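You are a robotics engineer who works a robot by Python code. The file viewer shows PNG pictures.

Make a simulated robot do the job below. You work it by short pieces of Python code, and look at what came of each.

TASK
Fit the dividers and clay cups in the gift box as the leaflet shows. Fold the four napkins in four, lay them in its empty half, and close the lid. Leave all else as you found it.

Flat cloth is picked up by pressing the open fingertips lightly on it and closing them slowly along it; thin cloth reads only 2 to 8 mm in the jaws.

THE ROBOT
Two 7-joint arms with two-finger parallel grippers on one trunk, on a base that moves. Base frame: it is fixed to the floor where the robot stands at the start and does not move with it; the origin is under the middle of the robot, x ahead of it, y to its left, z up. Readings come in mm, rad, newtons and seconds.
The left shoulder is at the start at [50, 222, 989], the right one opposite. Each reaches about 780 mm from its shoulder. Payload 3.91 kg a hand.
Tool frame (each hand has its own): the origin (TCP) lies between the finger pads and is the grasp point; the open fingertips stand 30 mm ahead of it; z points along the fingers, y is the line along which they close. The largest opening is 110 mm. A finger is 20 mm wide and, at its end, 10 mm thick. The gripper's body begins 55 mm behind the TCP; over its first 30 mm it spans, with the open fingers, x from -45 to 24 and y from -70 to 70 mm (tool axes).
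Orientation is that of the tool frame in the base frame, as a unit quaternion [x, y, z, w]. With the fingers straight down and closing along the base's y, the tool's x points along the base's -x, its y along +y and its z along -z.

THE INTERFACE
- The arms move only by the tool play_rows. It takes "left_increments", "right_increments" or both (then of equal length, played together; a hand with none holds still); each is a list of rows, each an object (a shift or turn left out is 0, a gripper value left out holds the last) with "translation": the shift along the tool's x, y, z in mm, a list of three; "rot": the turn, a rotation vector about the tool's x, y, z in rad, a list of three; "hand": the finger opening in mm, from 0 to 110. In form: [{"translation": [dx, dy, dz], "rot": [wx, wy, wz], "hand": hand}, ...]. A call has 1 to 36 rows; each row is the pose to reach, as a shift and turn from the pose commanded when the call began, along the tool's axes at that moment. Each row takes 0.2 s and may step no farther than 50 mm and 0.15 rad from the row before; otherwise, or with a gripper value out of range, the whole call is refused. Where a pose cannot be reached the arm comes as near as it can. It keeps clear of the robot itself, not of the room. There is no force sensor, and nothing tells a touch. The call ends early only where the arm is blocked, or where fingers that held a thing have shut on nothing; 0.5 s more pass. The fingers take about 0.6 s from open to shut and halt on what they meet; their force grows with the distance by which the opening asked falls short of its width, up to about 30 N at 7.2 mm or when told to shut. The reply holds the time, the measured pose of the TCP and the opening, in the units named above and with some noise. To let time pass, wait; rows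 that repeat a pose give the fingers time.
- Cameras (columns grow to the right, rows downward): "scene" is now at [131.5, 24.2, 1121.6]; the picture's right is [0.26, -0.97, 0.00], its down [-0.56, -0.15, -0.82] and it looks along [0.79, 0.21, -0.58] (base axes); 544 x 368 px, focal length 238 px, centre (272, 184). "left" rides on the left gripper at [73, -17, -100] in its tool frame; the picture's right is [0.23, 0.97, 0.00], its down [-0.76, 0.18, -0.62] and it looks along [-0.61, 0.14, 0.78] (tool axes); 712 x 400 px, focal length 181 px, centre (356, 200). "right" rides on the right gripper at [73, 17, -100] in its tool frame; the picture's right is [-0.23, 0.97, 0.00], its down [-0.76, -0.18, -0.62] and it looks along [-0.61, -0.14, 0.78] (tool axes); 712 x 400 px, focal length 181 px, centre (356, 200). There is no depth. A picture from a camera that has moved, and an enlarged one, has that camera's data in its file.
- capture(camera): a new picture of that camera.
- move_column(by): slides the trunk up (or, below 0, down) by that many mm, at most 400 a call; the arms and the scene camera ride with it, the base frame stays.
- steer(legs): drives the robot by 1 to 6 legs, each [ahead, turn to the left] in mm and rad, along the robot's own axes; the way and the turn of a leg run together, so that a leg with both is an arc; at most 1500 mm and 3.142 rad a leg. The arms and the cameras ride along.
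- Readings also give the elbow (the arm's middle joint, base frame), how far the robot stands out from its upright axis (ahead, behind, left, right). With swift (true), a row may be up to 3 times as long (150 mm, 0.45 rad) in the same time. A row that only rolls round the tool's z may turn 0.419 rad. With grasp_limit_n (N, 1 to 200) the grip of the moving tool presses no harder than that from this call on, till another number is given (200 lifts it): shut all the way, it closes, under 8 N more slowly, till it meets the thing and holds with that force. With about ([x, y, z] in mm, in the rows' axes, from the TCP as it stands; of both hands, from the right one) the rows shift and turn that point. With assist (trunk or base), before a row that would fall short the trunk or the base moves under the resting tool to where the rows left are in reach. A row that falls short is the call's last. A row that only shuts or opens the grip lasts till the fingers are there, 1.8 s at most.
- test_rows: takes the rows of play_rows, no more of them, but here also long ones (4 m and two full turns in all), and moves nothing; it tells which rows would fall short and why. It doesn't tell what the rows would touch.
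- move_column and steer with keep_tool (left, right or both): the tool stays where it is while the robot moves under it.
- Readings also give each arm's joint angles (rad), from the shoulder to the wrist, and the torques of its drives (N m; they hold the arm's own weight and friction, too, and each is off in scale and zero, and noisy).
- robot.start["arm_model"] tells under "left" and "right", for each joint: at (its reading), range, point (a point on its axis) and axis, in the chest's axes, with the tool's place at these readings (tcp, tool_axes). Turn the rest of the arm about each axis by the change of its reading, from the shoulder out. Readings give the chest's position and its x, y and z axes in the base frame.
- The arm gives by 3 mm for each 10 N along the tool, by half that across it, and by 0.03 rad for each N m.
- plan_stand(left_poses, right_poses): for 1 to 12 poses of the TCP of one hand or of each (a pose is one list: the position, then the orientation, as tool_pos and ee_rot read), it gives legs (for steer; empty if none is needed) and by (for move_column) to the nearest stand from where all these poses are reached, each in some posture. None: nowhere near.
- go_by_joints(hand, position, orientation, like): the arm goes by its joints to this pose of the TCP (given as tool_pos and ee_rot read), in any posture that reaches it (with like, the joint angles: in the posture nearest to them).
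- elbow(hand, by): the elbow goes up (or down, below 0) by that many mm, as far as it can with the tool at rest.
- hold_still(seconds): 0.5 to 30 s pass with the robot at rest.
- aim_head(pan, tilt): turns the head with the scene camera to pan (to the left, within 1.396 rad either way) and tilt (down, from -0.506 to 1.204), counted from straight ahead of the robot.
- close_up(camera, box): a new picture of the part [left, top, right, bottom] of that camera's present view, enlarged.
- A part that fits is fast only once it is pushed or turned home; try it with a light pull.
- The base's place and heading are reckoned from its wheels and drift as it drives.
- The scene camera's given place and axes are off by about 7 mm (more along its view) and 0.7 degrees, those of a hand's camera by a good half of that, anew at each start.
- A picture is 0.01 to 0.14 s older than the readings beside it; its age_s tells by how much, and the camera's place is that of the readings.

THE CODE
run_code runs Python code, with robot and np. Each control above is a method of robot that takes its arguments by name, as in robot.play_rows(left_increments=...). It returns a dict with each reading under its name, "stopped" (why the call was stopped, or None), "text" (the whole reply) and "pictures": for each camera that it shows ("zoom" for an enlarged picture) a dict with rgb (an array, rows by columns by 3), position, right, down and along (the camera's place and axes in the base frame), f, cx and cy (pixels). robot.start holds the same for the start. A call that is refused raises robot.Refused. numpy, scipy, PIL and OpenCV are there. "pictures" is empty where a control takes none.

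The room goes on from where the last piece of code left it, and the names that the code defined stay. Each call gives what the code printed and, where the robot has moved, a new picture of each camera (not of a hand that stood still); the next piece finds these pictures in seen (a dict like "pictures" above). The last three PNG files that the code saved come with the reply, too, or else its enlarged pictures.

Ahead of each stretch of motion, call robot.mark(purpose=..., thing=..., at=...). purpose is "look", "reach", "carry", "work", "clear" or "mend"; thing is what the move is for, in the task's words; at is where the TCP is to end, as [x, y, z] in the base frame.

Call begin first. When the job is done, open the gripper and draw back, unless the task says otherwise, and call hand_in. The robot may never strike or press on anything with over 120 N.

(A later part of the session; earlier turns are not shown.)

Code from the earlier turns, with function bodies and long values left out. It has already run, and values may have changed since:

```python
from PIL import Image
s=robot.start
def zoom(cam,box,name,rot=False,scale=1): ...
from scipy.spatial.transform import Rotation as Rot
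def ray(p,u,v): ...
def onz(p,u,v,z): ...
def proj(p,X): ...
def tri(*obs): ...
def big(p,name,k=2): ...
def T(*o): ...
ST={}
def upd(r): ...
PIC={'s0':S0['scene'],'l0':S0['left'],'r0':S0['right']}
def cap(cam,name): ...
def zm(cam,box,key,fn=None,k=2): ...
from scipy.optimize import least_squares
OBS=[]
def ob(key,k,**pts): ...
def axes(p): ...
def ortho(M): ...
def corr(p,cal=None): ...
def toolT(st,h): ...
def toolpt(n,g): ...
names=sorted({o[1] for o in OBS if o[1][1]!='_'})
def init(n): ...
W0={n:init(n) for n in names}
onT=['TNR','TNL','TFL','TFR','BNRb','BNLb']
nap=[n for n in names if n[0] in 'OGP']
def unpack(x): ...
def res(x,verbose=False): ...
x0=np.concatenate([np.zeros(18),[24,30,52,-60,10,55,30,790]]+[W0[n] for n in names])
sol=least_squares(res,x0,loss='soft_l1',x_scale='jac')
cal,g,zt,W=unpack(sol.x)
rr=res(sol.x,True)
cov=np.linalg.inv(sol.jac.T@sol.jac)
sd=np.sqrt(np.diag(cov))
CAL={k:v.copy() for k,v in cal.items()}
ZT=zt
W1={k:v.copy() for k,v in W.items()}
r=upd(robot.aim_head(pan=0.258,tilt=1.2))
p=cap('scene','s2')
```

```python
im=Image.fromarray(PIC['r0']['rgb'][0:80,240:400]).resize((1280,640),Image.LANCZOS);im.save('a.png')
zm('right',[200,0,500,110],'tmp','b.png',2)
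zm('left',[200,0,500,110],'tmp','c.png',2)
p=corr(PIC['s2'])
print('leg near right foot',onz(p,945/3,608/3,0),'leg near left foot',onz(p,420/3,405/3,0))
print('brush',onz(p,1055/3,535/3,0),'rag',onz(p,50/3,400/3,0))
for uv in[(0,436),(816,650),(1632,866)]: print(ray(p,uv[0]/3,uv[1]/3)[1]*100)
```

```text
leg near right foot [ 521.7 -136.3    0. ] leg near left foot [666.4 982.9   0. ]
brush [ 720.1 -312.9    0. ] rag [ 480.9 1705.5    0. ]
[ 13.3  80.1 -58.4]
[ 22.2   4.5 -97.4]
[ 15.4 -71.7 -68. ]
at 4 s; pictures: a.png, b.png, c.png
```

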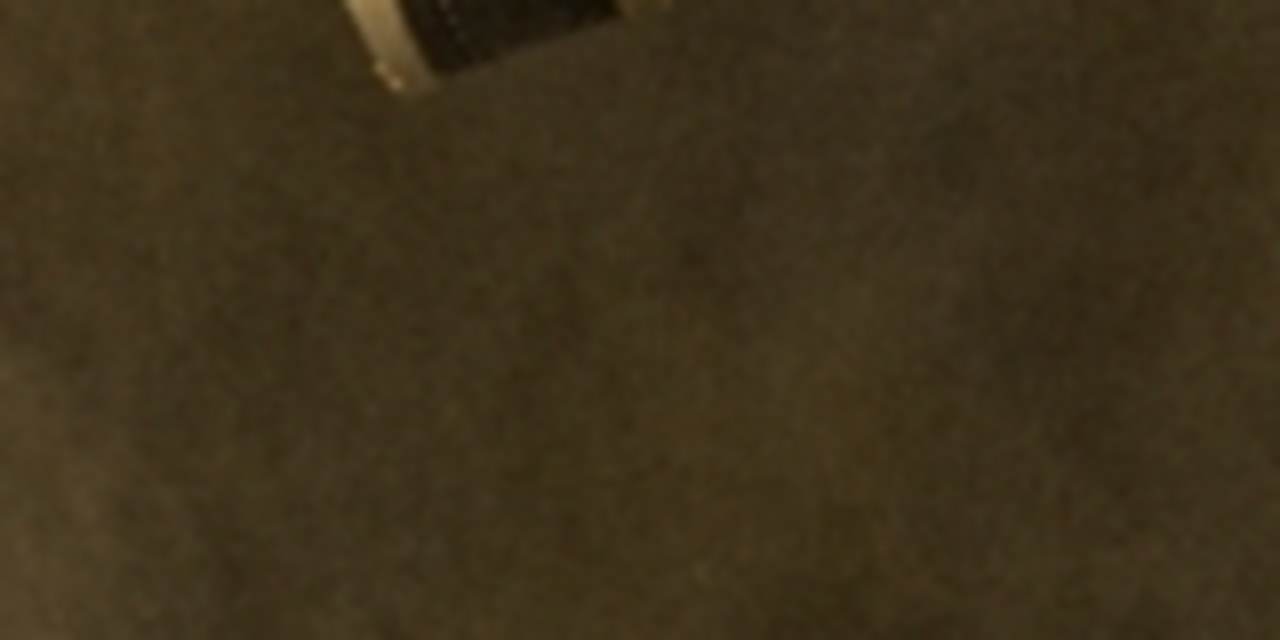

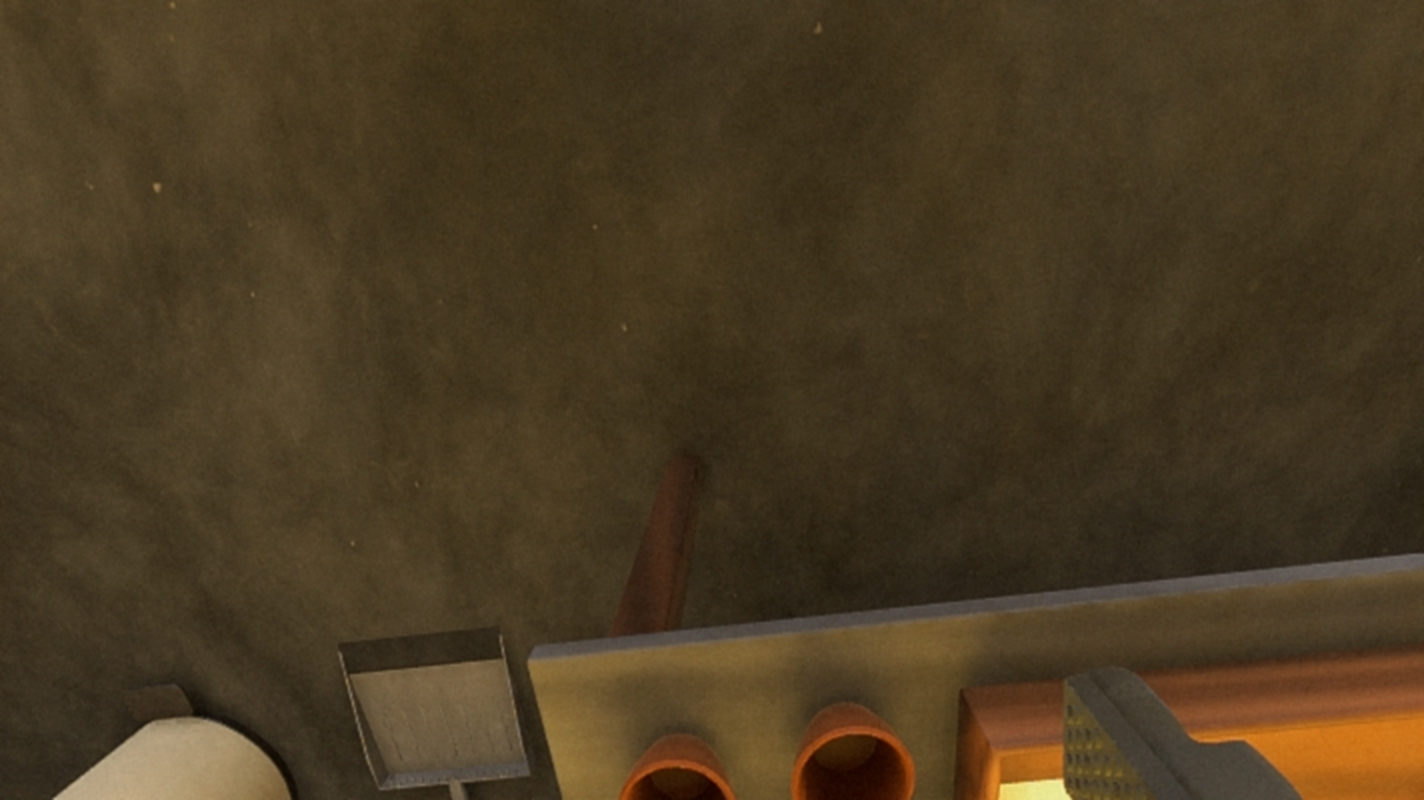

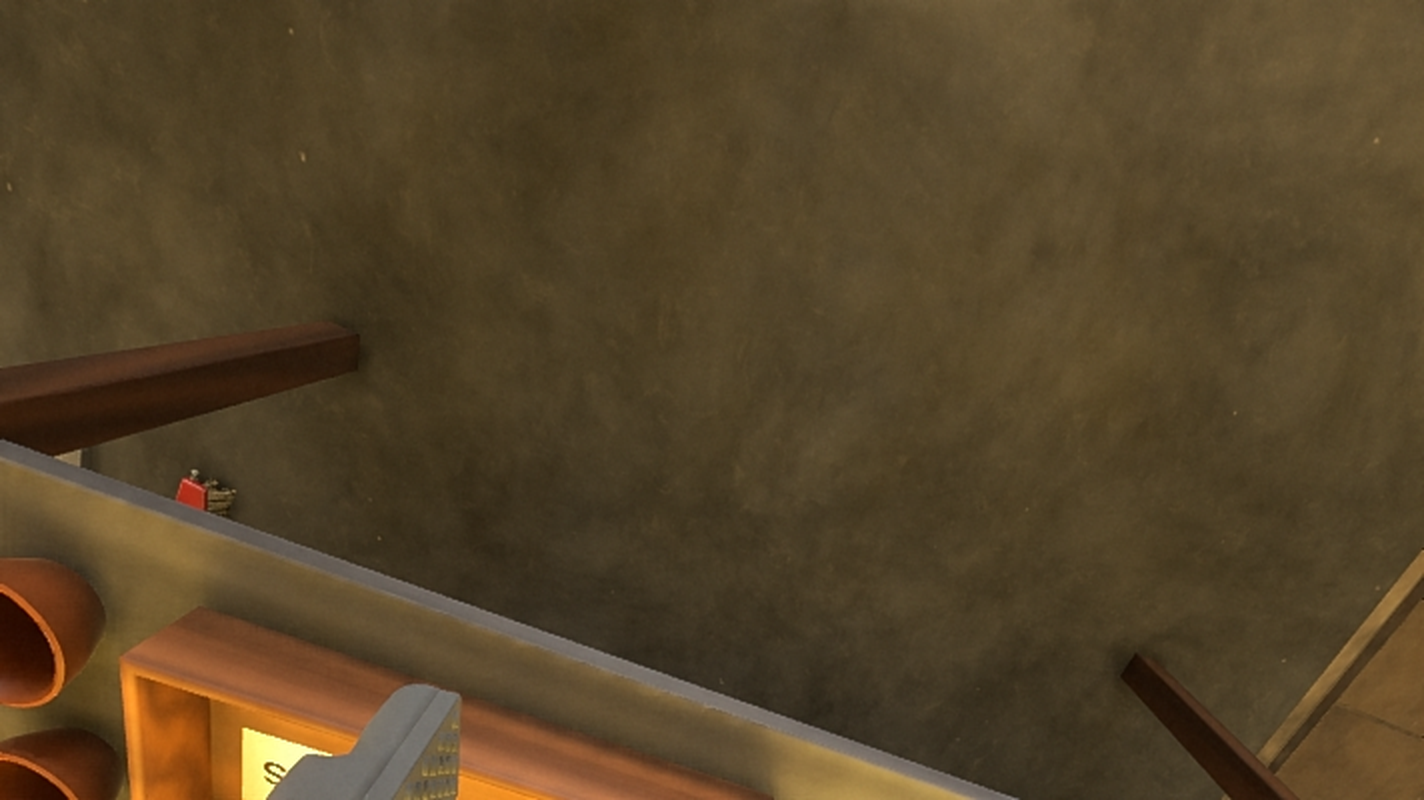

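```python
TH=np.arctan2(-(W1['TNL'][0]-W1['TNR'][0]),W1['TNL'][1]-W1['TNR'][1]);print(np.degrees(TH))
def Rz(a): return Rot.from_rotvec([0,0,a]).as_matrix()
FR={'o':np.array([W1['TNR'][0],W1['TNR'][1],0.]),'th':TH}   # table frame in the told base frame
def t2b(X): return FR['o']+np.asarray(X,float)@Rz(FR['th']).T
def b2t(X): return (np.asarray(X,float)-FR['o'])@Rz(FR['th'])
def tcam(key):
    p=corr(PIC[key]);q=dict(p);fr=p.get('FR',FR);M=Rz(fr['th'])
    q['position']=(p['position']-fr['o'])@M
    for a in('right','down','along'): q[a]=p[a]@M
    return q
for k in PIC: PIC[k]['FR']=dict(FR)
for n in names: print(n,b2t(W1[n]),end='; ')
print()
rim={'FL':[('s1_cups',3,[(511,485),(747,510),(615,411),(645,573)]),('r1_a',2,[(612,530),(764,526),(688,470),(690,591)])],
'FR':[('s1_cups',3,[(902,512),(1155,572),(990,460),(1060,631)]),('r1_a',2,[(376,588),(523,586),(447,532),(452,643)])],
'NL':[('s1_cups',3,[(439,718),(705,762),(550,637),(595,843)]),('r1_a',2,[(591,332),(764,325),(678,253),(680,411)])],
'NR':[('s1_cups',3,[(833,790),(1118,868),(940,719),(1015,941)]),('r1_a',2,[(347,378),(515,372),(432,303),(433,450)])]}
for n,oo in rim.items():
    def f(x): return [np.linalg.norm(onz(tcam(k),u/kk,v/kk,x[2])[:2]-x[:2])-x[3] for k,kk,pp in oo for u,v in pp]
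    c0=np.mean([onz(tcam(oo[1][0]),u/2,v/2,845) for u,v in oo[1][2]],0)
    so=least_squares(f,[c0[0],c0[1],845,35]);print(n,so.x,np.abs(so.fun).max())
def onp(p,u,v,ax,val):
    o,d=ray(p,u,v);return o+d*(val-o[ax])/d[ax]
p=tcam('s1_box')
print('inner corners',onz(p,497/3,390/3,784.),onz(p,1345/3,612/3,784.))
for uv in[(672,446),(683,447),(698,452),(711,455),(894,503),(906,505),(922,512),(936,515)]: print('rib foot',onz(p,uv[0]/3,uv[1]/3,784))
print('rib top',onp(p,672/3,319/3,0,211),onp(p,901/3,376/3,0,211))
print('lid far left',onz(p,740/3,84/3,787),onz(p,740/3,84/3,797))
print('lid near right',tri((tcam('r1_a'),819/2,590/2),(tcam('s1_box'),1446/3,530/3)))
p=tcam('s1_cups')
for n,uv,u0 in[('gTL',(567,231),284),('gTR',(1045,342),284),('gBL',(548,343),284),('gslot',(775,343),284),('gslot',(793,346),284),('rTL',(590,152),334),('rTR',(1060,256),334),('rslot',(795,263),334),('rslot',(813,266),334),('tTL',(622,55),384),('tTR',(1076,149),384),('rackL',(610,341),278),('rackR',(945,424),278)]: print(n,onp(p,uv[0]/3,uv[1]/3,0,u0))
print('cup base',onz(p,550/3,948/3,ZT),onz(p,945/3,1043/3,ZT))
```

```text
-7.172187014762928
BFLi [211.  575.  783.9]; BFLt [219.6 581.  853.5]; BFRt [213.1 246.2 857.6]; BNLb [ 42.4 580.8 779.4]; BNLt [ 42.8 580.2 854.7]; BNRb [ 42.4 245.9 779.7]; BNRt [ 43.3 246.5 855.4]; DGLb [288.  221.6 784.4]; DGR [283.6  68.9 836. ]; DGRb [284.6  68.2 785.6]; DRR [333.8  65.7 835.5]; DTR [384.   65.6 848.2]; GFL [ 283.6 1167.2  784.6]; GFR [283.6 927.4 782.2]; GNL [  34.1 1175.7  784.9]; GNR [ 29.8 929.  783.4]; LFL [154.5 391.5 785.3]; OFL [285.7 881.1 782.7]; ONL [ 34.3 886.3 781.3]; ONR [ 29.  637.3 782.6]; PFR [574.6 923.5 783.6]; PNL [ 327.1 1182.   782.9]; PNR [321.9 931.8 780.2]; TFL [ 627.5 1235.7  779.4]; TFR [626.8  -1.  779.4]; TNL [   0.  1232.2  779.2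]; TNR [  0.    0.  779.1]; 
FL [163.4 179.5 838.9  33.8] 0.43822104090598657
FR [185.4  70.  838.1  33.9] 0.5712169061056969
NL [ 65.3 176.7 838.9  34.1] 0.502115229968993
NR [ 74.9  77.8 838.7  33.9] 0.21186065213764493
inner corners [209.  573.2 784. ] [210.7 271.1 784. ]
rib foot [204.5 502.9 784. ]
rib foot [205.5 499.2 784. ]
rib foot [205.  493.3 784. ]
rib foot [205.2 488.6 784. ]
rib foot [205.6 421.9 784. ]
rib foot [206.2 417.9 784. ]
rib foot [204.9 411.6 784. ]
rib foot [205.3 406.8 784. ]
rib top [211.  502.5 832.3] [211.  420.9 832.5]
lid far left [423.1 587.5 787. ] [408.  579.3 797. ]
lid near right (array([224.1, 245.3, 814.7]), array([0.6, 0.6]))
gTL [284.  221.1 836.3]
gTR [284.   68.9 836.2]
gBL [284.  220.9 787.5]
gslot [284.  147.9 810.7]
gslot [284.  142.2 811.2]
rTL [334.  222.9 835.7]
rTR [334.   66.1 835.6]
rslot [334.  147.1 808.6]
rslot [334.  141.1 809.1]
tTL [384.  222.3 846.6]
tTR [384.   65.5 846.8]
rackL [278.  200.1 799.6]
rackR [278.   90.6 799.2]
cup base [ 45.1 170.  779.4] [ 54.8  69.8 779.4]
at 4 s; pictures: none, as the robot has not moved
```

```python
AM=s['arm_model']
R0=np.diag([-1.,1,-1])
def ori(yaw,pitch=0,roll=0):
    # yaw about the vertical; pitch>0: fingers point ahead (away from the camera side); roll about the tool's x
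    return Rz(yaw)@Rot.from_rotvec([0,-pitch,0]).as_matrix()@Rot.from_rotvec([roll,0,0]).as_matrix()@R0
def rv(a,t):
    K=np.array([[0,-a[2],a[1]],[a[2],0,-a[0]],[-a[1],a[0],0]]);return np.eye(3)+np.sin(t)*K+(1-np.cos(t))*K@K
AMn={h:dict(at=np.array(m['at']),rng=np.array(m['range']),pt=np.array(m['point']),ax=np.array([np.array(a)/np.linalg.norm(a) for a in m['axis']]),tcp=np.array(m['tcp']),R=ortho(np.array(m['tool_axes']).T)) for h,m in AM.items()}
def fk(h,q,jac=False):
    m=AMn[h];M=np.eye(3);t=np.zeros(3);P=[];A=[]
    for i in range(7):
        P.append(M@m['pt'][i]+t);A.append(M@m['ax'][i])
        Ri=rv(m['ax'][i],q[i]-m['at'][i]);t=t+M@(m['pt'][i]-Ri@m['pt'][i]);M=M@Ri
    x=M@m['tcp']+t;Rt=M@m['R']
    if jac:
        P=np.array(P);A=np.array(A);return x,Rt,np.vstack([np.cross(A,x-P).T,A.T]),P
    return x,Rt
def ik(h,x,Rt,q0,it=60):
    m=AMn[h];q=np.array(q0,float);lo,hi=m['rng'][:,0]+0.03,m['rng'][:,1]-0.03
    for i in range(it):
        xx,RR,J,P=fk(h,q,True);e=np.concatenate([x-xx,200*Rot.from_matrix(Rt@RR.T).as_rotvec()]);J=J.copy();J[3:]*=200
        if np.linalg.norm(e)<0.05:break
        dq=J.T@np.linalg.solve(J@J.T+30*np.eye(6),e)
        bad=((q+dq<lo)|(q+dq>hi))
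        if bad.any():
            J[:,bad]=0;dq=J.T@np.linalg.solve(J@J.T+30*np.eye(6),e)
        q=np.clip(q+dq*min(1,0.3/np.abs(dq).max()),lo,hi)
    return q,np.linalg.norm(e),P
def chain(h,poses,stand,q0,show=True):
    # stand=(u,v,heading,z chest) in the table frame
    M=Rz(stand[2]);o=np.array([stand[0],stand[1],stand[3]]);q=np.array(q0);out=[]
    x0,Ra=fk(h,q)
    for n,x,Rt in poses:
        x1=(np.array(x)-o)@M;Rb=M.T@Rt;dr=Rot.from_matrix(Rb@Ra.T).as_rotvec()
        for a in np.linspace(0,1,9)[1:]:
            q,e,P=ik(h,x0+a*(x1-x0),Rot.from_rotvec(a*dr).as_matrix()@Ra,q)
        x0,Ra=x1,Rb;out.append((q,e))
        if show: print('%-8s err %5.1f'%(n,e),np.round(q,2).tolist(),'elbow',M@P[3]+o)
    return out
print(fk('right',ST['right_joint angles'])[0],b2t([0,0,0]))
d=np.radians
poses=[('tan',[384,144,860],ori(d(90))),('tanup',[384,144,980],ori(d(90))),('tanpl',[129,414.6,858],ori(0)),('red',[334,144,845],ori(d(90))),('redpl',[129,496,845],ori(0)),('green',[284,120,845],ori(d(90))),('greenpl',[129,471,845],ori(d(90))),('cupFL',[150,515,860],ori(d(-45))),('cupNL',[108,515,860],ori(d(45))),('cupNR',[75,78,860],ori(d(45)))]
for stand in[(-215,400,0,1080),(-215,400,0,1130)]:
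    print(stand);chain('right',poses,stand,ST['right_joint angles'])
```

```text
[401.9 -37.5 -23.6] [-498.2  115.3    0. ]
(-215, 400, 0, 1080)
tan      err 395.8 [2.65, 0.21, -2.54, 2.18, -1.59, -0.04, -2.72] elbow [ -12.1  127.8 1331.2]
code14:28: RuntimeWarning: divide by zero encountered in scalar divide
  q=np.clip(q+dq*min(1,0.3/np.abs(dq).max()),lo,hi)
tanup    err 365.4 [2.65, 0.21, -2.54, 2.04, -1.59, -0.04, -2.72] elbow [ -12.1  127.8 1331.2]
tanpl    err  88.8 [2.46, -0.1, -2.54, 2.13, -2.83, -0.2, 0.51] elbow [  30.7  218.1 1301.5]
red      err 344.4 [2.94, -0.37, -2.54, 2.36, -2.83, 0.07, -0.74] elbow [ -93.4  296.4 1344.2]
redpl    err  87.8 [2.45, -0.37, -2.54, 1.85, -2.83, -0.41, 0.41] elbow [  35.   296.4 1266.9]
green    err 319.4 [2.94, -0.37, -2.54, 2.44, -2.83, 0.04, -0.8] elbow [ -93.4  296.4 1344.2]
greenpl  err  83.6 [2.5, -0.37, -2.54, 1.93, -2.83, -0.37, -1.16] elbow [  23.9  296.4 1278.1]
cupFL    err  70.6 [2.37, -0.37, -2.54, 1.67, -2.83, -0.54, 1.45] elbow [  23.1  296.4 1278.9]
cupNL    err  94.0 [2.47, -0.37, -2.51, 1.83, -2.83, -0.5, -0.34] elbow [  22.4  297.7 1278.7]
cupNR    err 241.4 [2.94, -0.37, -2.51, 2.48, -2.83, -0.44, -0.36] elbow [ -93.7  296.8 1344.1]
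(-215, 400, 0, 1130)
tan      err 150.4 [1.85, 0.57, -2.54, 1.65, -2.37, 0.53, -2.72] elbow [  86.4   26.9 1184.9]
tanup    err 176.6 [2.14, 0.56, -2.54, 1.83, -2.17, 0.69, -2.72] elbow [  60.7   28.5 1255.5]
tanpl    err   0.0 [2.12, -0.14, -2.4, 1.84, -1.03, 0.66, -1.67] elbow [  93.1  232.7 1269.2]
red      err 123.2 [1.89, 0.57, -2.54, 1.78, -2.17, 0.68, -2.87] elbow [  83.5   26.1 1194.9]
redpl    err   0.0 [1.83, -0.2, -2.14, 1.56, -1.26, 0.97, -1.55] elbow [ 116.2  254.8 1193.1]
green    err 108.1 [1.93, 0.67, -2.54, 1.91, -2.1, 0.8, -2.97] elbow [  65.9    1.9 1198.9]
greenpl  err  49.8 [1.6, 0.07, -1.9, 1.67, -1.65, 1.26, -2.97] elbow [ 121.8  213.1 1204.2]
cupFL    err   0.0 [1.56, -0.13, -1.82, 1.43, -1.55, 1.32, -0.79] elbow [ 127.4  236.  1120.5]
cupNL    err   0.0 [1.56, -0.13, -1.83, 1.58, -1.58, 1.31, -2.22] elbow [ 127.4  236.4 1123. ]
cupNR    err  24.9 [2.12, 1.33, -2.54, 2.37, -1.86, 1.24, -2.83] elbow [ -87.6 -108.9 1158.1]
at 4 s; pictures: none, as the robot has not moved
```

```python
def ik(h,x,Rt,q0,it=80):
    m=AMn[h];q=np.array(q0,float);lo,hi=m['rng'][:,0]+0.03,m['rng'][:,1]-0.03;mid=(lo+hi)/2;hw=(hi-lo)/2
    for i in range(it):
        xx,RR,J,P=fk(h,q,True);e=np.concatenate([x-xx,200*Rot.from_matrix(Rt@RR.T).as_rotvec()]);J=J.copy();J[3:]*=200
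        if np.linalg.norm(e)<0.05 and i>6:break
        z=(q-mid)/hw;w=1/(1+30*np.abs(z)**8);Wm=np.diag(w)
        Jp=Wm@J.T@np.linalg.inv(J@Wm@J.T+60*np.eye(6))
        dq=Jp@e
        if i<it-25 and i<12: dq=dq+(np.eye(7)-Jp@J)@(-0.15*z**3)
        q=np.clip(q+dq*min(1,0.15/(1e-9+np.abs(dq).max())),lo,hi)
    return q,np.linalg.norm(e),P
poses=[('tan',[384,144,860],ori(d(-90))),('tanup',[384,144,960],ori(d(-90))),('tanpl',[129,414.6,858],ori(0)),('red',[334,144,845],ori(d(-90))),('redpl',[129,496,845],ori(0)),('green',[284,120,845],ori(d(-90))),('greenpl',[129,471,845],ori(d(-90))),('cupFL',[150,515,860],ori(d(-45))),('cupNL',[108,515,860],ori(d(45))),('cupNL',[108,515,860],ori(d(-135))),('cupNR',[75,78,860],ori(d(-45))),('cupNR',[75,78,860],ori(d(-135)))]
for stand in[(-215,400,0,1080),(-215,400,0,1140)]:
    print(stand);chain('right',poses,stand,ST['right_joint angles'])
q=lambda M:Rot.from_matrix(M).as_quat().round(4).tolist()
rp=[list(map(float,t2b(x)))+q(Rz(TH)@M) for n,x,M in poses[:8]]
r=robot.plan_stand(right_poses=rp);print(r['text'])
```

```text
(-215, 400, 0, 1080)
tan      err   0.0 [1.57, 0.47, -1.71, 0.84, -1.48, 1.47, -1.21] elbow [ 109.1   60.2 1077.6]
tanup    err   0.0 [1.8, 0.44, -1.83, 0.81, -1.31, 1.6, -1.23] elbow [ 106.    67.1 1137.3]
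tanpl    err   0.0 [1.67, 0.22, -1.77, 1.87, -1.53, 1.37, -1.5] elbow [ 128.7  131.4 1104.1]
red      err   0.0 [1.56, 0.66, -1.7, 1.22, -1.53, 1.43, -1.01] elbow [  81.4    9.7 1073.8]
redpl    err   0.0 [1.6, -0.05, -1.74, 1.61, -1.55, 1.39, -1.49] elbow [ 131.3  211.7 1085. ]
green    err   0.0 [1.56, 0.86, -1.7, 1.5, -1.57, 1.43, -0.93] elbow [  43.8  -35.2 1074.4]
greenpl  err   0.0 [1.62, 0.03, -1.76, 1.69, -1.55, 1.38, 0.08] elbow [ 133.   187.6 1089.8]
cupFL    err   0.0 [1.62, -0.11, -1.72, 1.46, -1.5, 1.42, -0.79] elbow [ 128.5  230.1 1091.6]
cupNL    err   0.0 [1.63, -0.11, -1.72, 1.61, -1.52, 1.42, -2.22] elbow [ 128.4  230.3 1093.4]
cupNL    err   0.0 [1.63, -0.11, -1.72, 1.61, -1.52, 1.41, 0.93] elbow [ 128.2  230.6 1095. ]
cupNR    err   0.0 [1.33, 1.53, -1.45, 2.35, -1.66, 1.49, -1.53] elbow [-134.6 -118.9 1075. ]
cupNR    err   0.0 [1.03, 1.53, -1.14, 2.35, -1.67, 1.5, 0.04] elbow [-135.  -118.9 1071.6]
(-215, 400, 0, 1140)
tan      err   0.0 [1.44, 0.44, -1.65, 0.77, -1.56, 1.39, -1.23] elbow [ 110.    68.9 1101.2]
tanup    err   0.0 [1.66, 0.47, -1.76, 0.85, -1.41, 1.52, -1.21] elbow [ 108.1   59.8 1161.7]
tanpl    err   0.0 [1.48, 0.22, -1.79, 1.83, -1.72, 1.36, -1.5] elbow [ 128.4  132.6 1110.1]
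red      err   0.0 [1.4, 0.64, -1.65, 1.17, -1.63, 1.36, -1.03] elbow [  82.3   16.7 1096.8]
redpl    err   0.0 [1.42, -0.05, -1.76, 1.55, -1.73, 1.39, -1.51] elbow [ 127.1  212.7 1090.5]
green    err   0.0 [1.38, 0.84, -1.64, 1.45, -1.67, 1.35, -0.94] elbow [  45.5  -29.6 1098.9]
greenpl  err   0.0 [1.43, 0.03, -1.78, 1.64, -1.73, 1.37, 0.07] elbow [ 129.7  188.6 1094.7]
cupFL    err   0.0 [1.44, -0.11, -1.73, 1.42, -1.68, 1.41, -0.8] elbow [ 125.4  231.4 1097.9]
cupNL    err   0.0 [1.45, -0.12, -1.76, 1.57, -1.69, 1.4, -2.22] elbow [ 125.9  231.5 1101.3]
cupNL    err   0.0 [1.44, -0.11, -1.74, 1.57, -1.7, 1.41, 0.92] elbow [ 125.5  230.8 1097.5]
cupNR    err   0.0 [1.07, 1.49, -1.42, 2.3, -1.84, 1.34, -1.51] elbow [-125.2 -117.3 1121.5]
cupNR    err   0.0 [0.8, 1.48, -1.15, 2.3, -1.85, 1.36, 0.05] elbow [-127.5 -117.1 1115.3]
legs: [[0.0, 0.541], [437.3, 0.0], [0.0, -0.541]]
by: 0.0
at 4 s; pictures: scene
```

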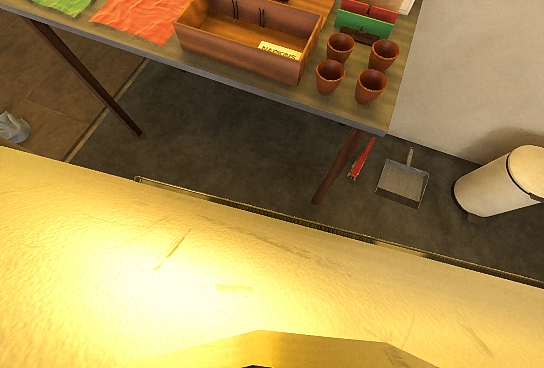

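```python
def wrap(a): return (a+np.pi)%(2*np.pi)-np.pi
def me():
    c=b2t(ST['chest position']);ax=np.array(ST['chest axes'][0]);return c,np.arctan2(ax[1],ax[0])-FR['th']
c,hd=me();goal=np.array([-215,400.]);dv=goal-c[:2];a=np.arctan2(dv[1],dv[0])
legs=[[0,float(wrap(a-hd))],[float(np.linalg.norm(dv)),0],[0,float(-a)]];print(legs)
robot.mark(purpose='reach',thing='tan divider',at=t2b([187,363,1164]).tolist())
r=upd(robot.steer(legs=legs));print(r['text'])
r=upd(robot.aim_head(pan=-0.1,tilt=0.9))
def cap(cam,name):
    r=robot.capture(camera=cam);upd(r)
    p=r['pictures'][cam];p['st']=dict(ST);p['cam']=cam;p['FR']=dict(FR);PIC[name]=p
    return p
def zm(cam,box,key,fn=None,k=2):
    r=robot.close_up(camera=cam,box=[int(round(b)) for b in box]);upd(r)
    p=r['pictures']['zoom'];p['st']=dict(ST);p['cam']=cam;p['FR']=dict(FR);PIC[key]=p
    if fn: big(p,fn,k)
    return p
for cc in('scene','left','right'): cap(cc,cc[0]+'3')
print(me())
```

```text
[[0, 0.6627736549259304], [401.5997303664441, 0], [0, -0.7879519329023268]]
time_s: 11.2
left_tool_pos: [775.1, 538.4, 1149.9]
left_ee_rot: [0.058, 0.998, 0.0, 0.001]
left_gripper_width: 110.0
left_joint angles: [-0.456, 2.25, 0.543, 1.71, 2.162, -1.475, 0.447]
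left_joint torques: [8.04, 7.66, 6.02, -4.08, 0.07, -0.11, 0.01]
left_elbow: [523.0, 679.0, 1356.0]
right_tool_pos: [713.9, 167.1, 1164.7]
right_ee_rot: [0.059, 0.998, 0.001, 0.0]
right_gripper_width: 110.0
right_joint angles: [2.094, 0.353, -1.676, 1.632, -1.077, 1.621, -1.874]
right_joint torques: [11.51, 0.43, 5.2, -1.83, 0.06, 0.05, 0.04]
right_elbow: [580.0, -88.0, 1330.0]
trunk travel left (down, up): [-431.0, 52.0]
robot x, y, heading: [319.1, 252.2, -0.123]
stands out: [460.0, 290.0, 520.0, 370.0]
chest position: [319.4, 252.2, 1188.8]
chest axes: [[0.9929, -0.119, -0.0001], [0.119, 0.9929, 0.0002], [0.0001, -0.0002, 1.0]]
head pan, tilt: [0.258, 1.201]
(array([-213. ,  405.6, 1188.8]), np.float64(0.005697723886729844))
at 12 s; pictures: scene, right, left
```

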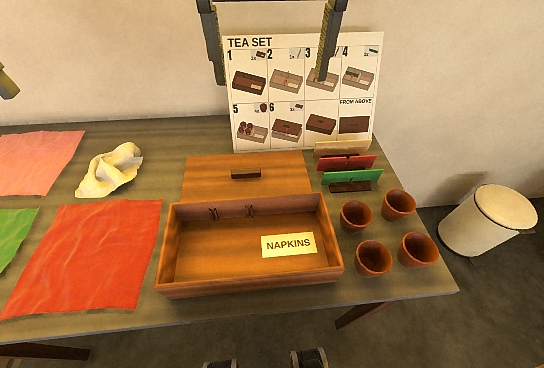

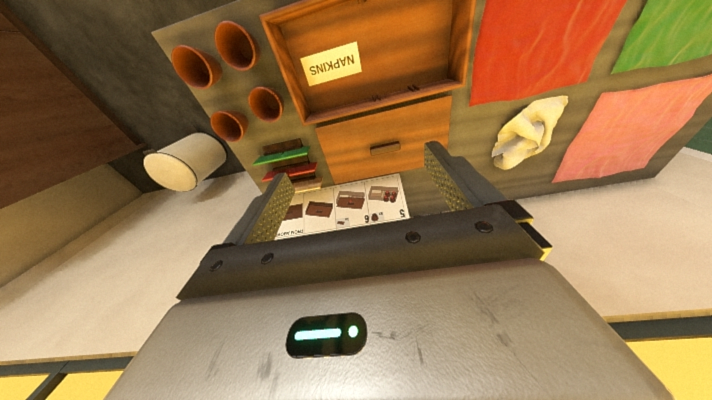

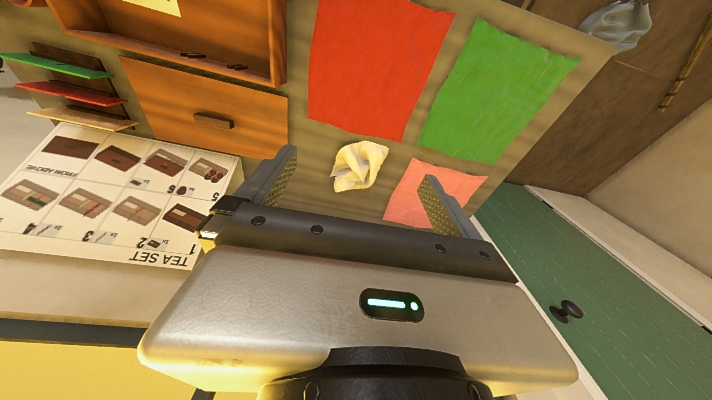

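```python
zm('scene',[215,25,390,160],'s3_leaf','a.png',3)
zm('scene',[148,165,352,305],'s3_box','b.png',3)
zm('scene',[290,130,470,300],'s3_cups','c.png',3)
```

```text
at 12 s; pictures: a.png, b.png, c.png
```

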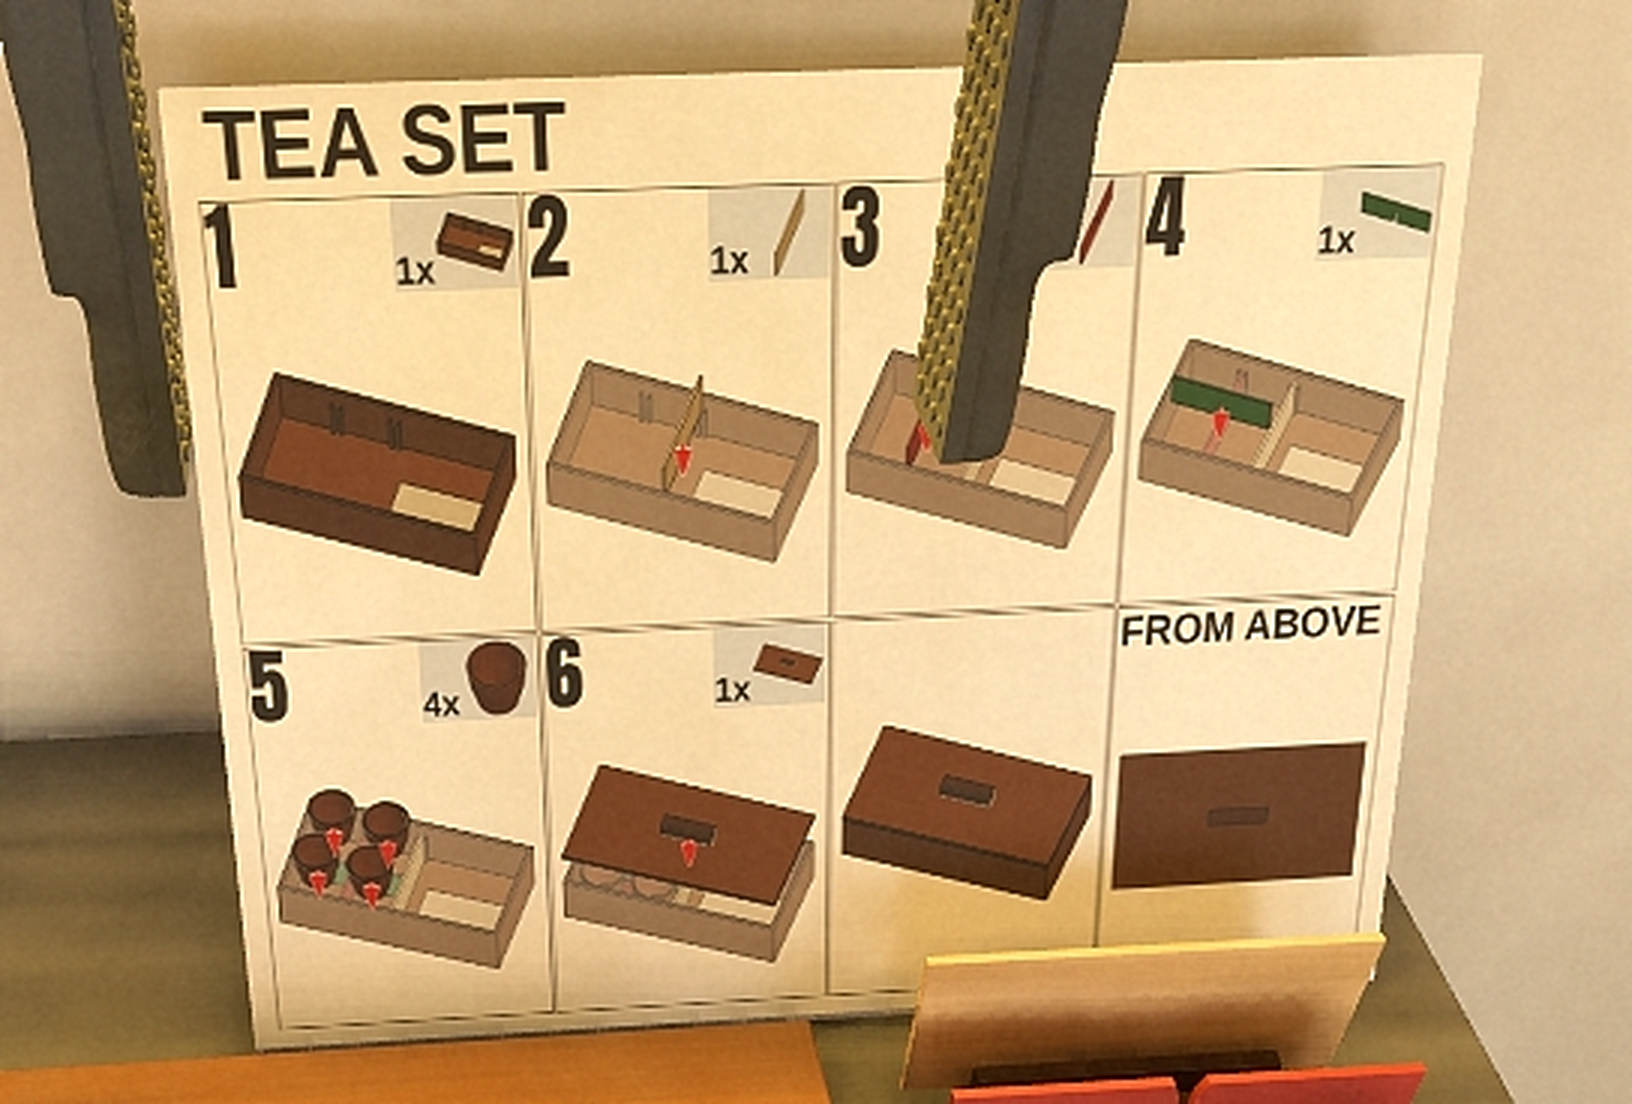

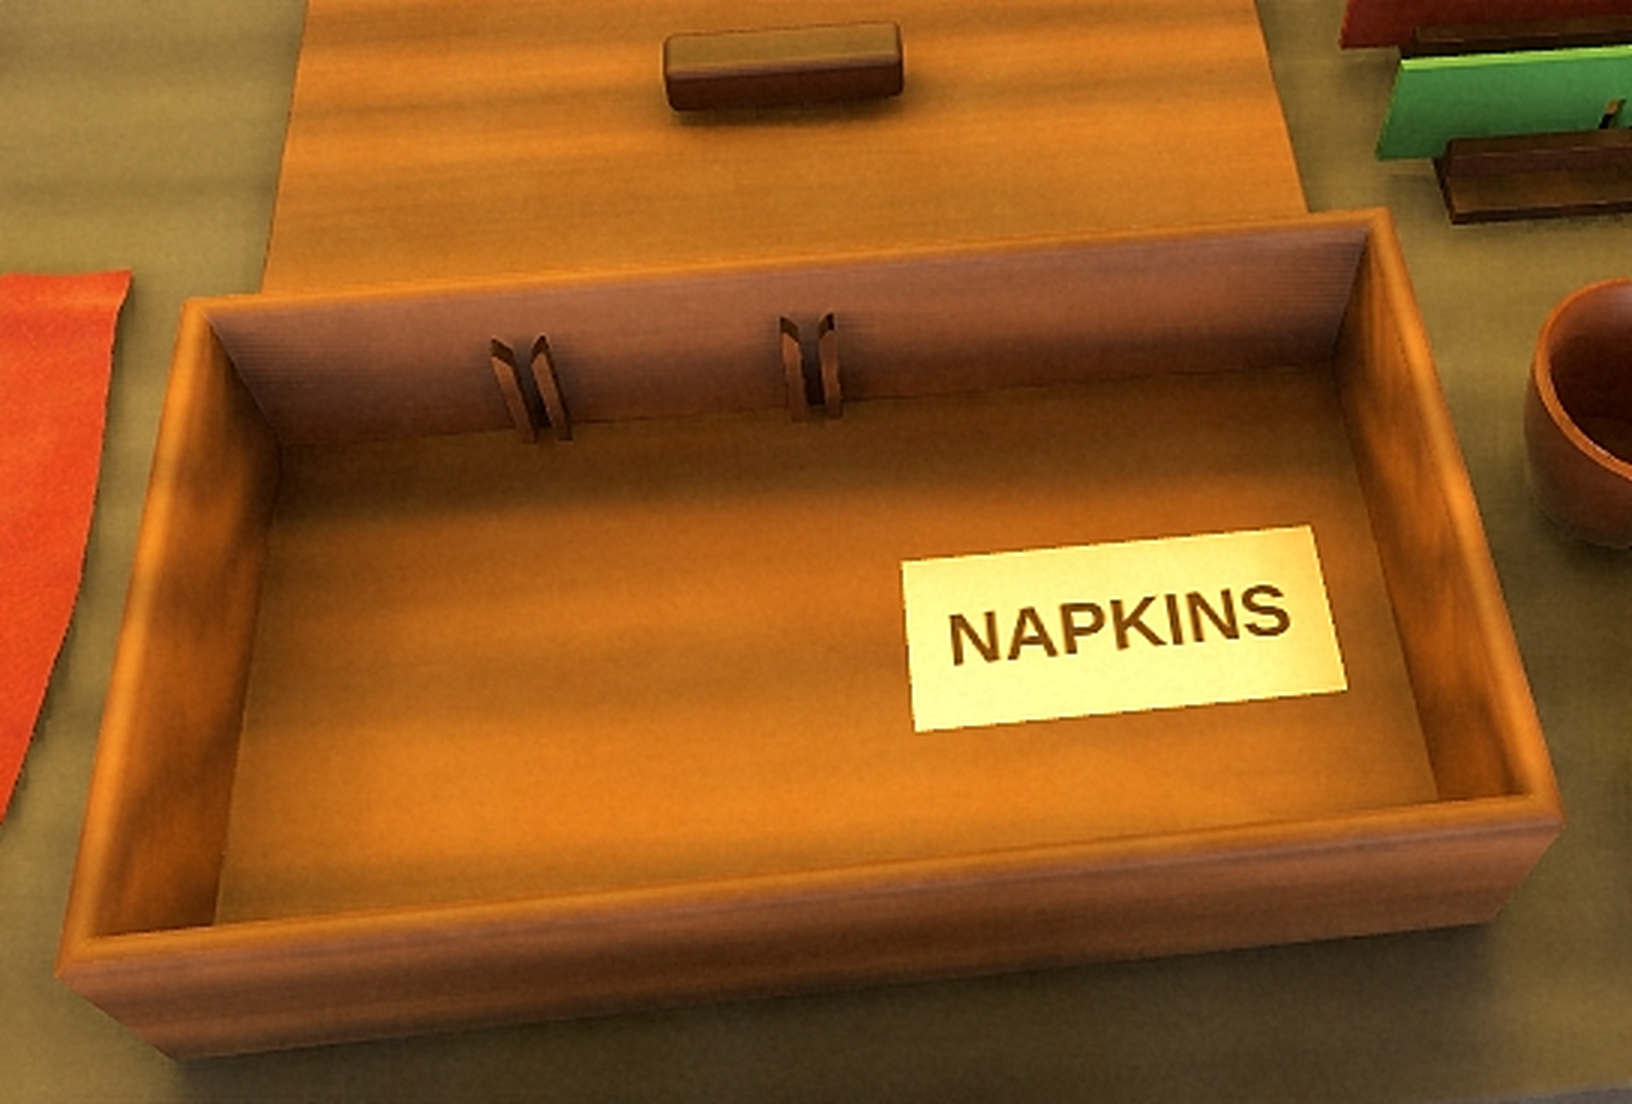

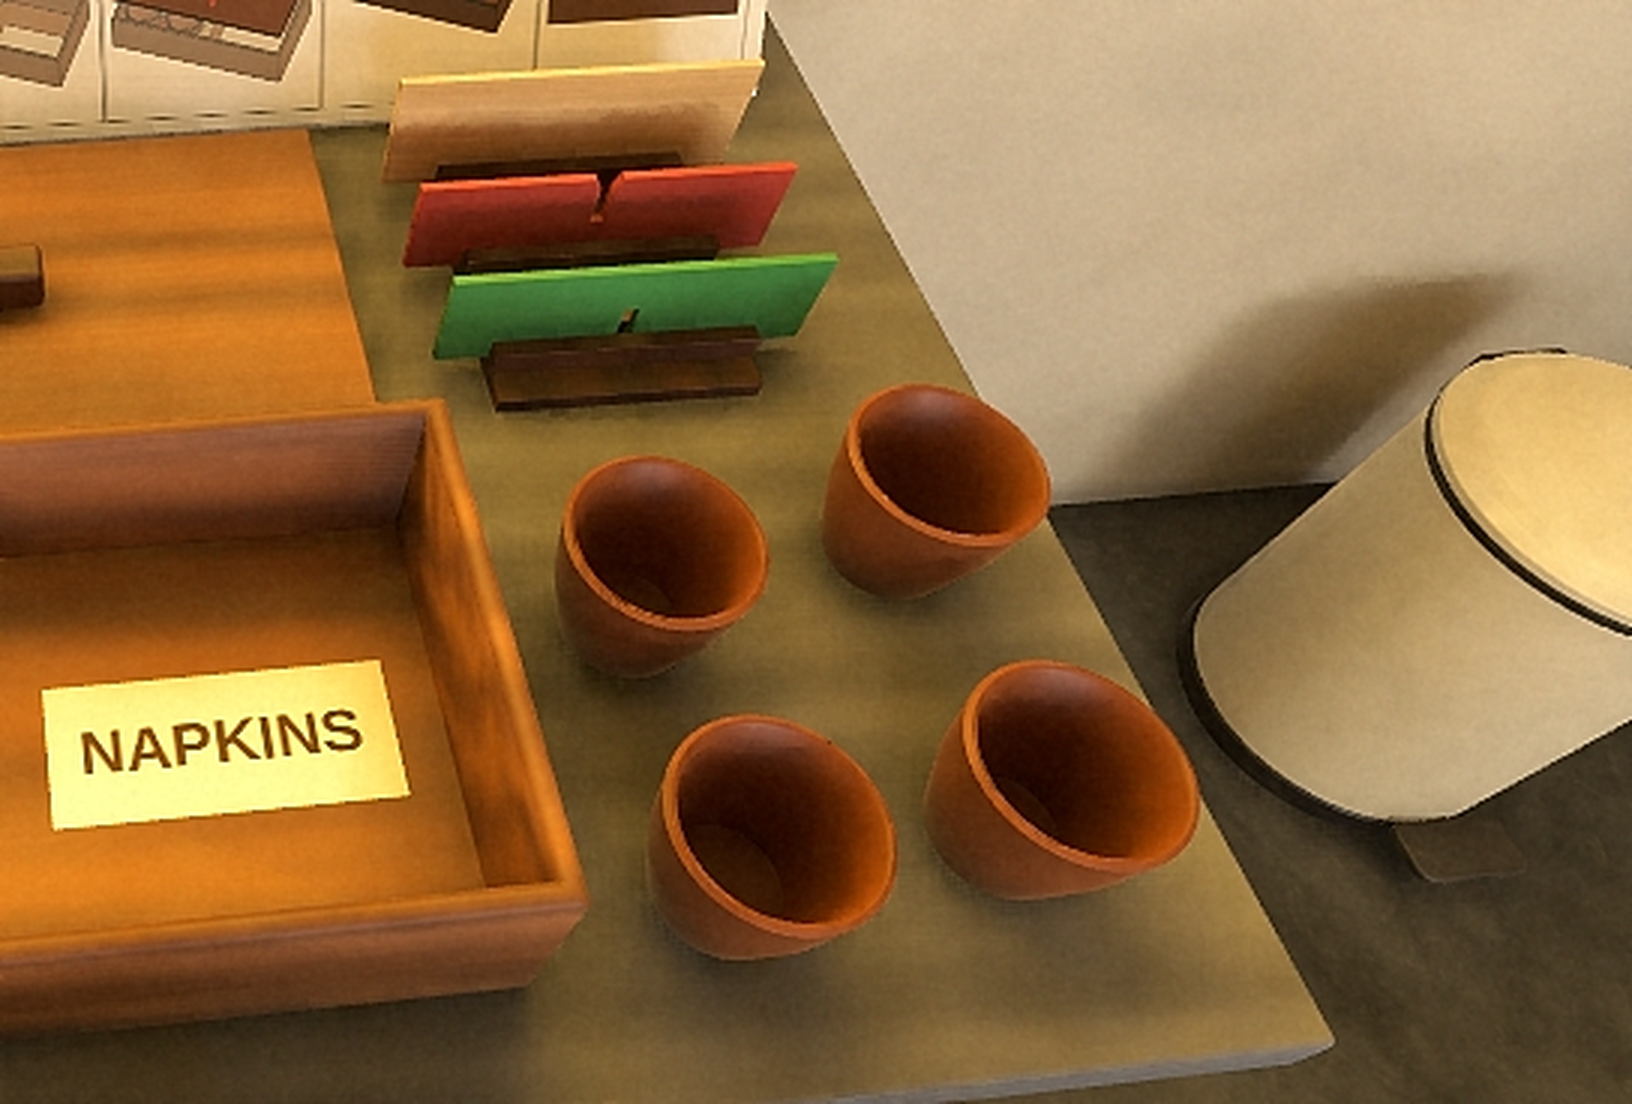

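```python
zm('right',[250,0,490,135],'r3_box','a.png',2)
zm('right',[130,10,440,195],'r3_cups','b.png',2)
zm('left',[0,0,300,168],'l3_box','c.png',2)
```

```text
at 12 s; pictures: a.png, b.png, c.png
```

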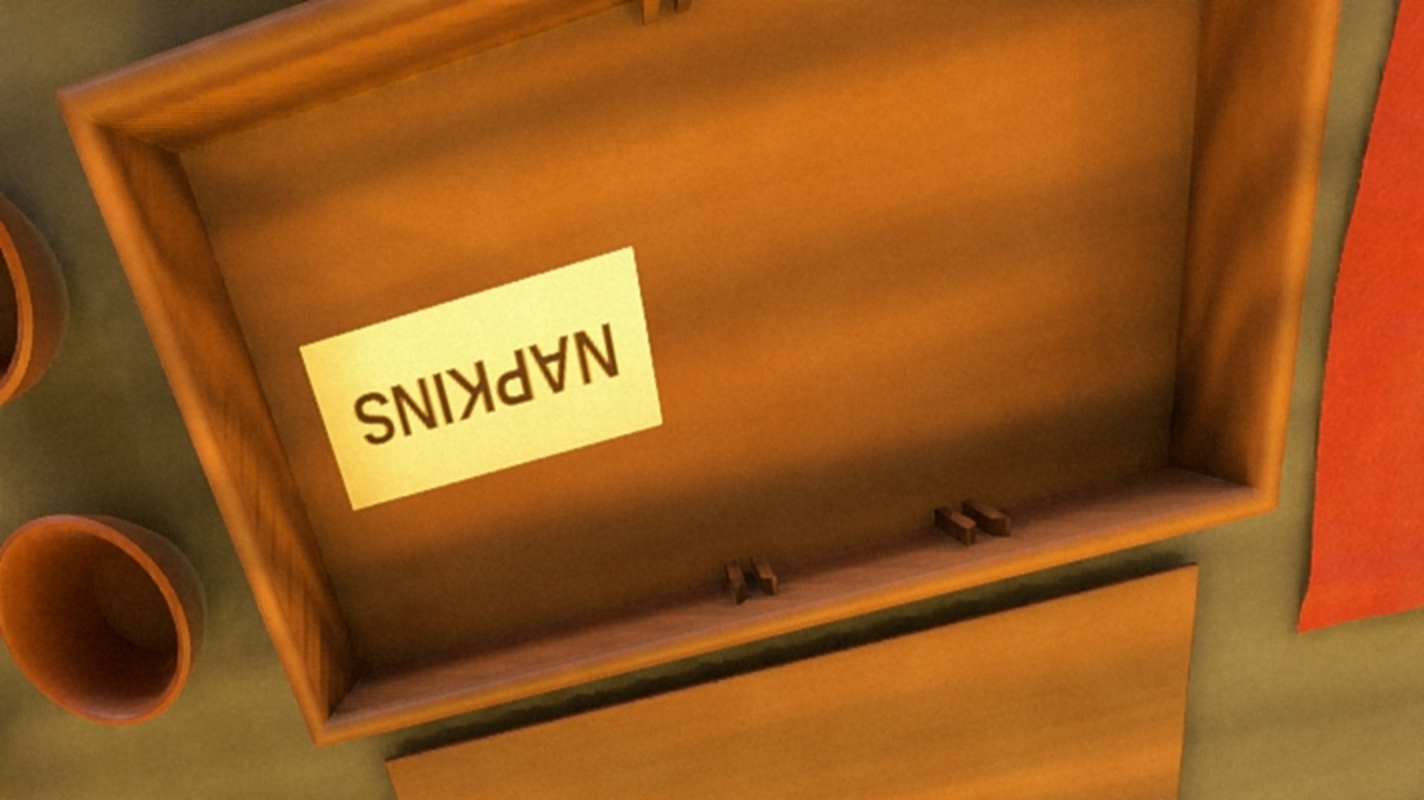

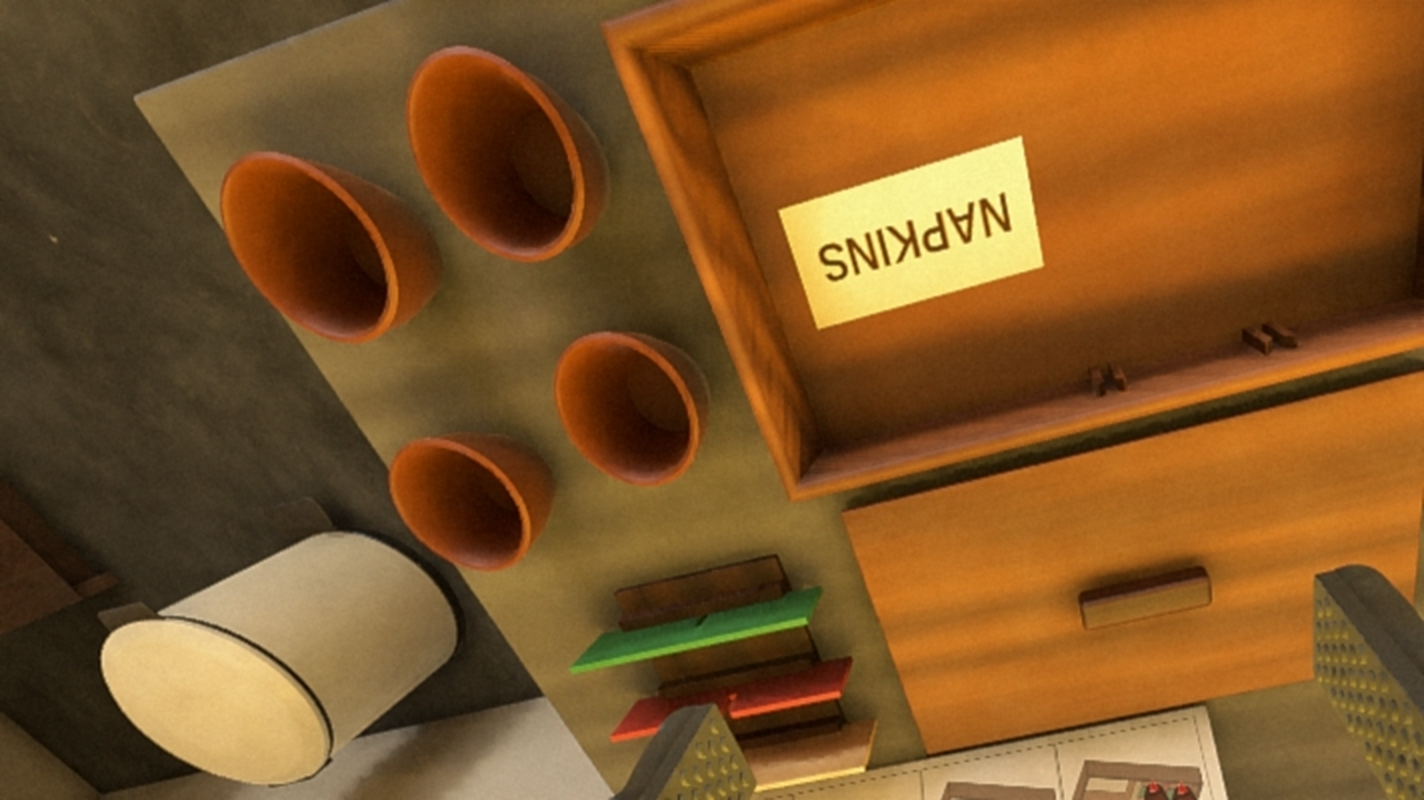

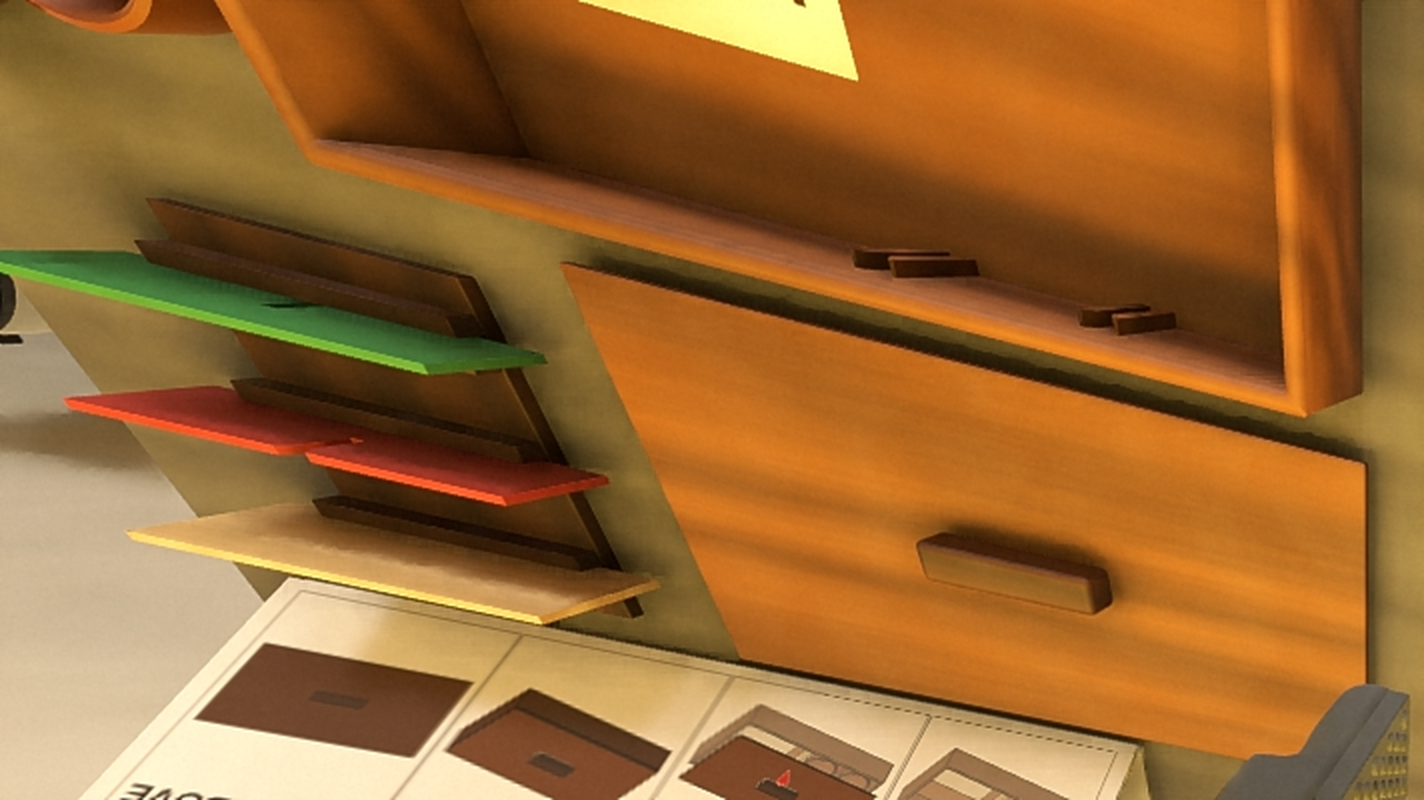

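```python
zm('left',[290,0,625,230],'l3_nap','a.png',2)
zm('left',[305,130,425,200],'l3_y','b.png',2)
zm('scene',[0,115,170,325],'s3_nap','c.png',3)
```

```text
at 12 s; pictures: a.png, b.png, c.png
```

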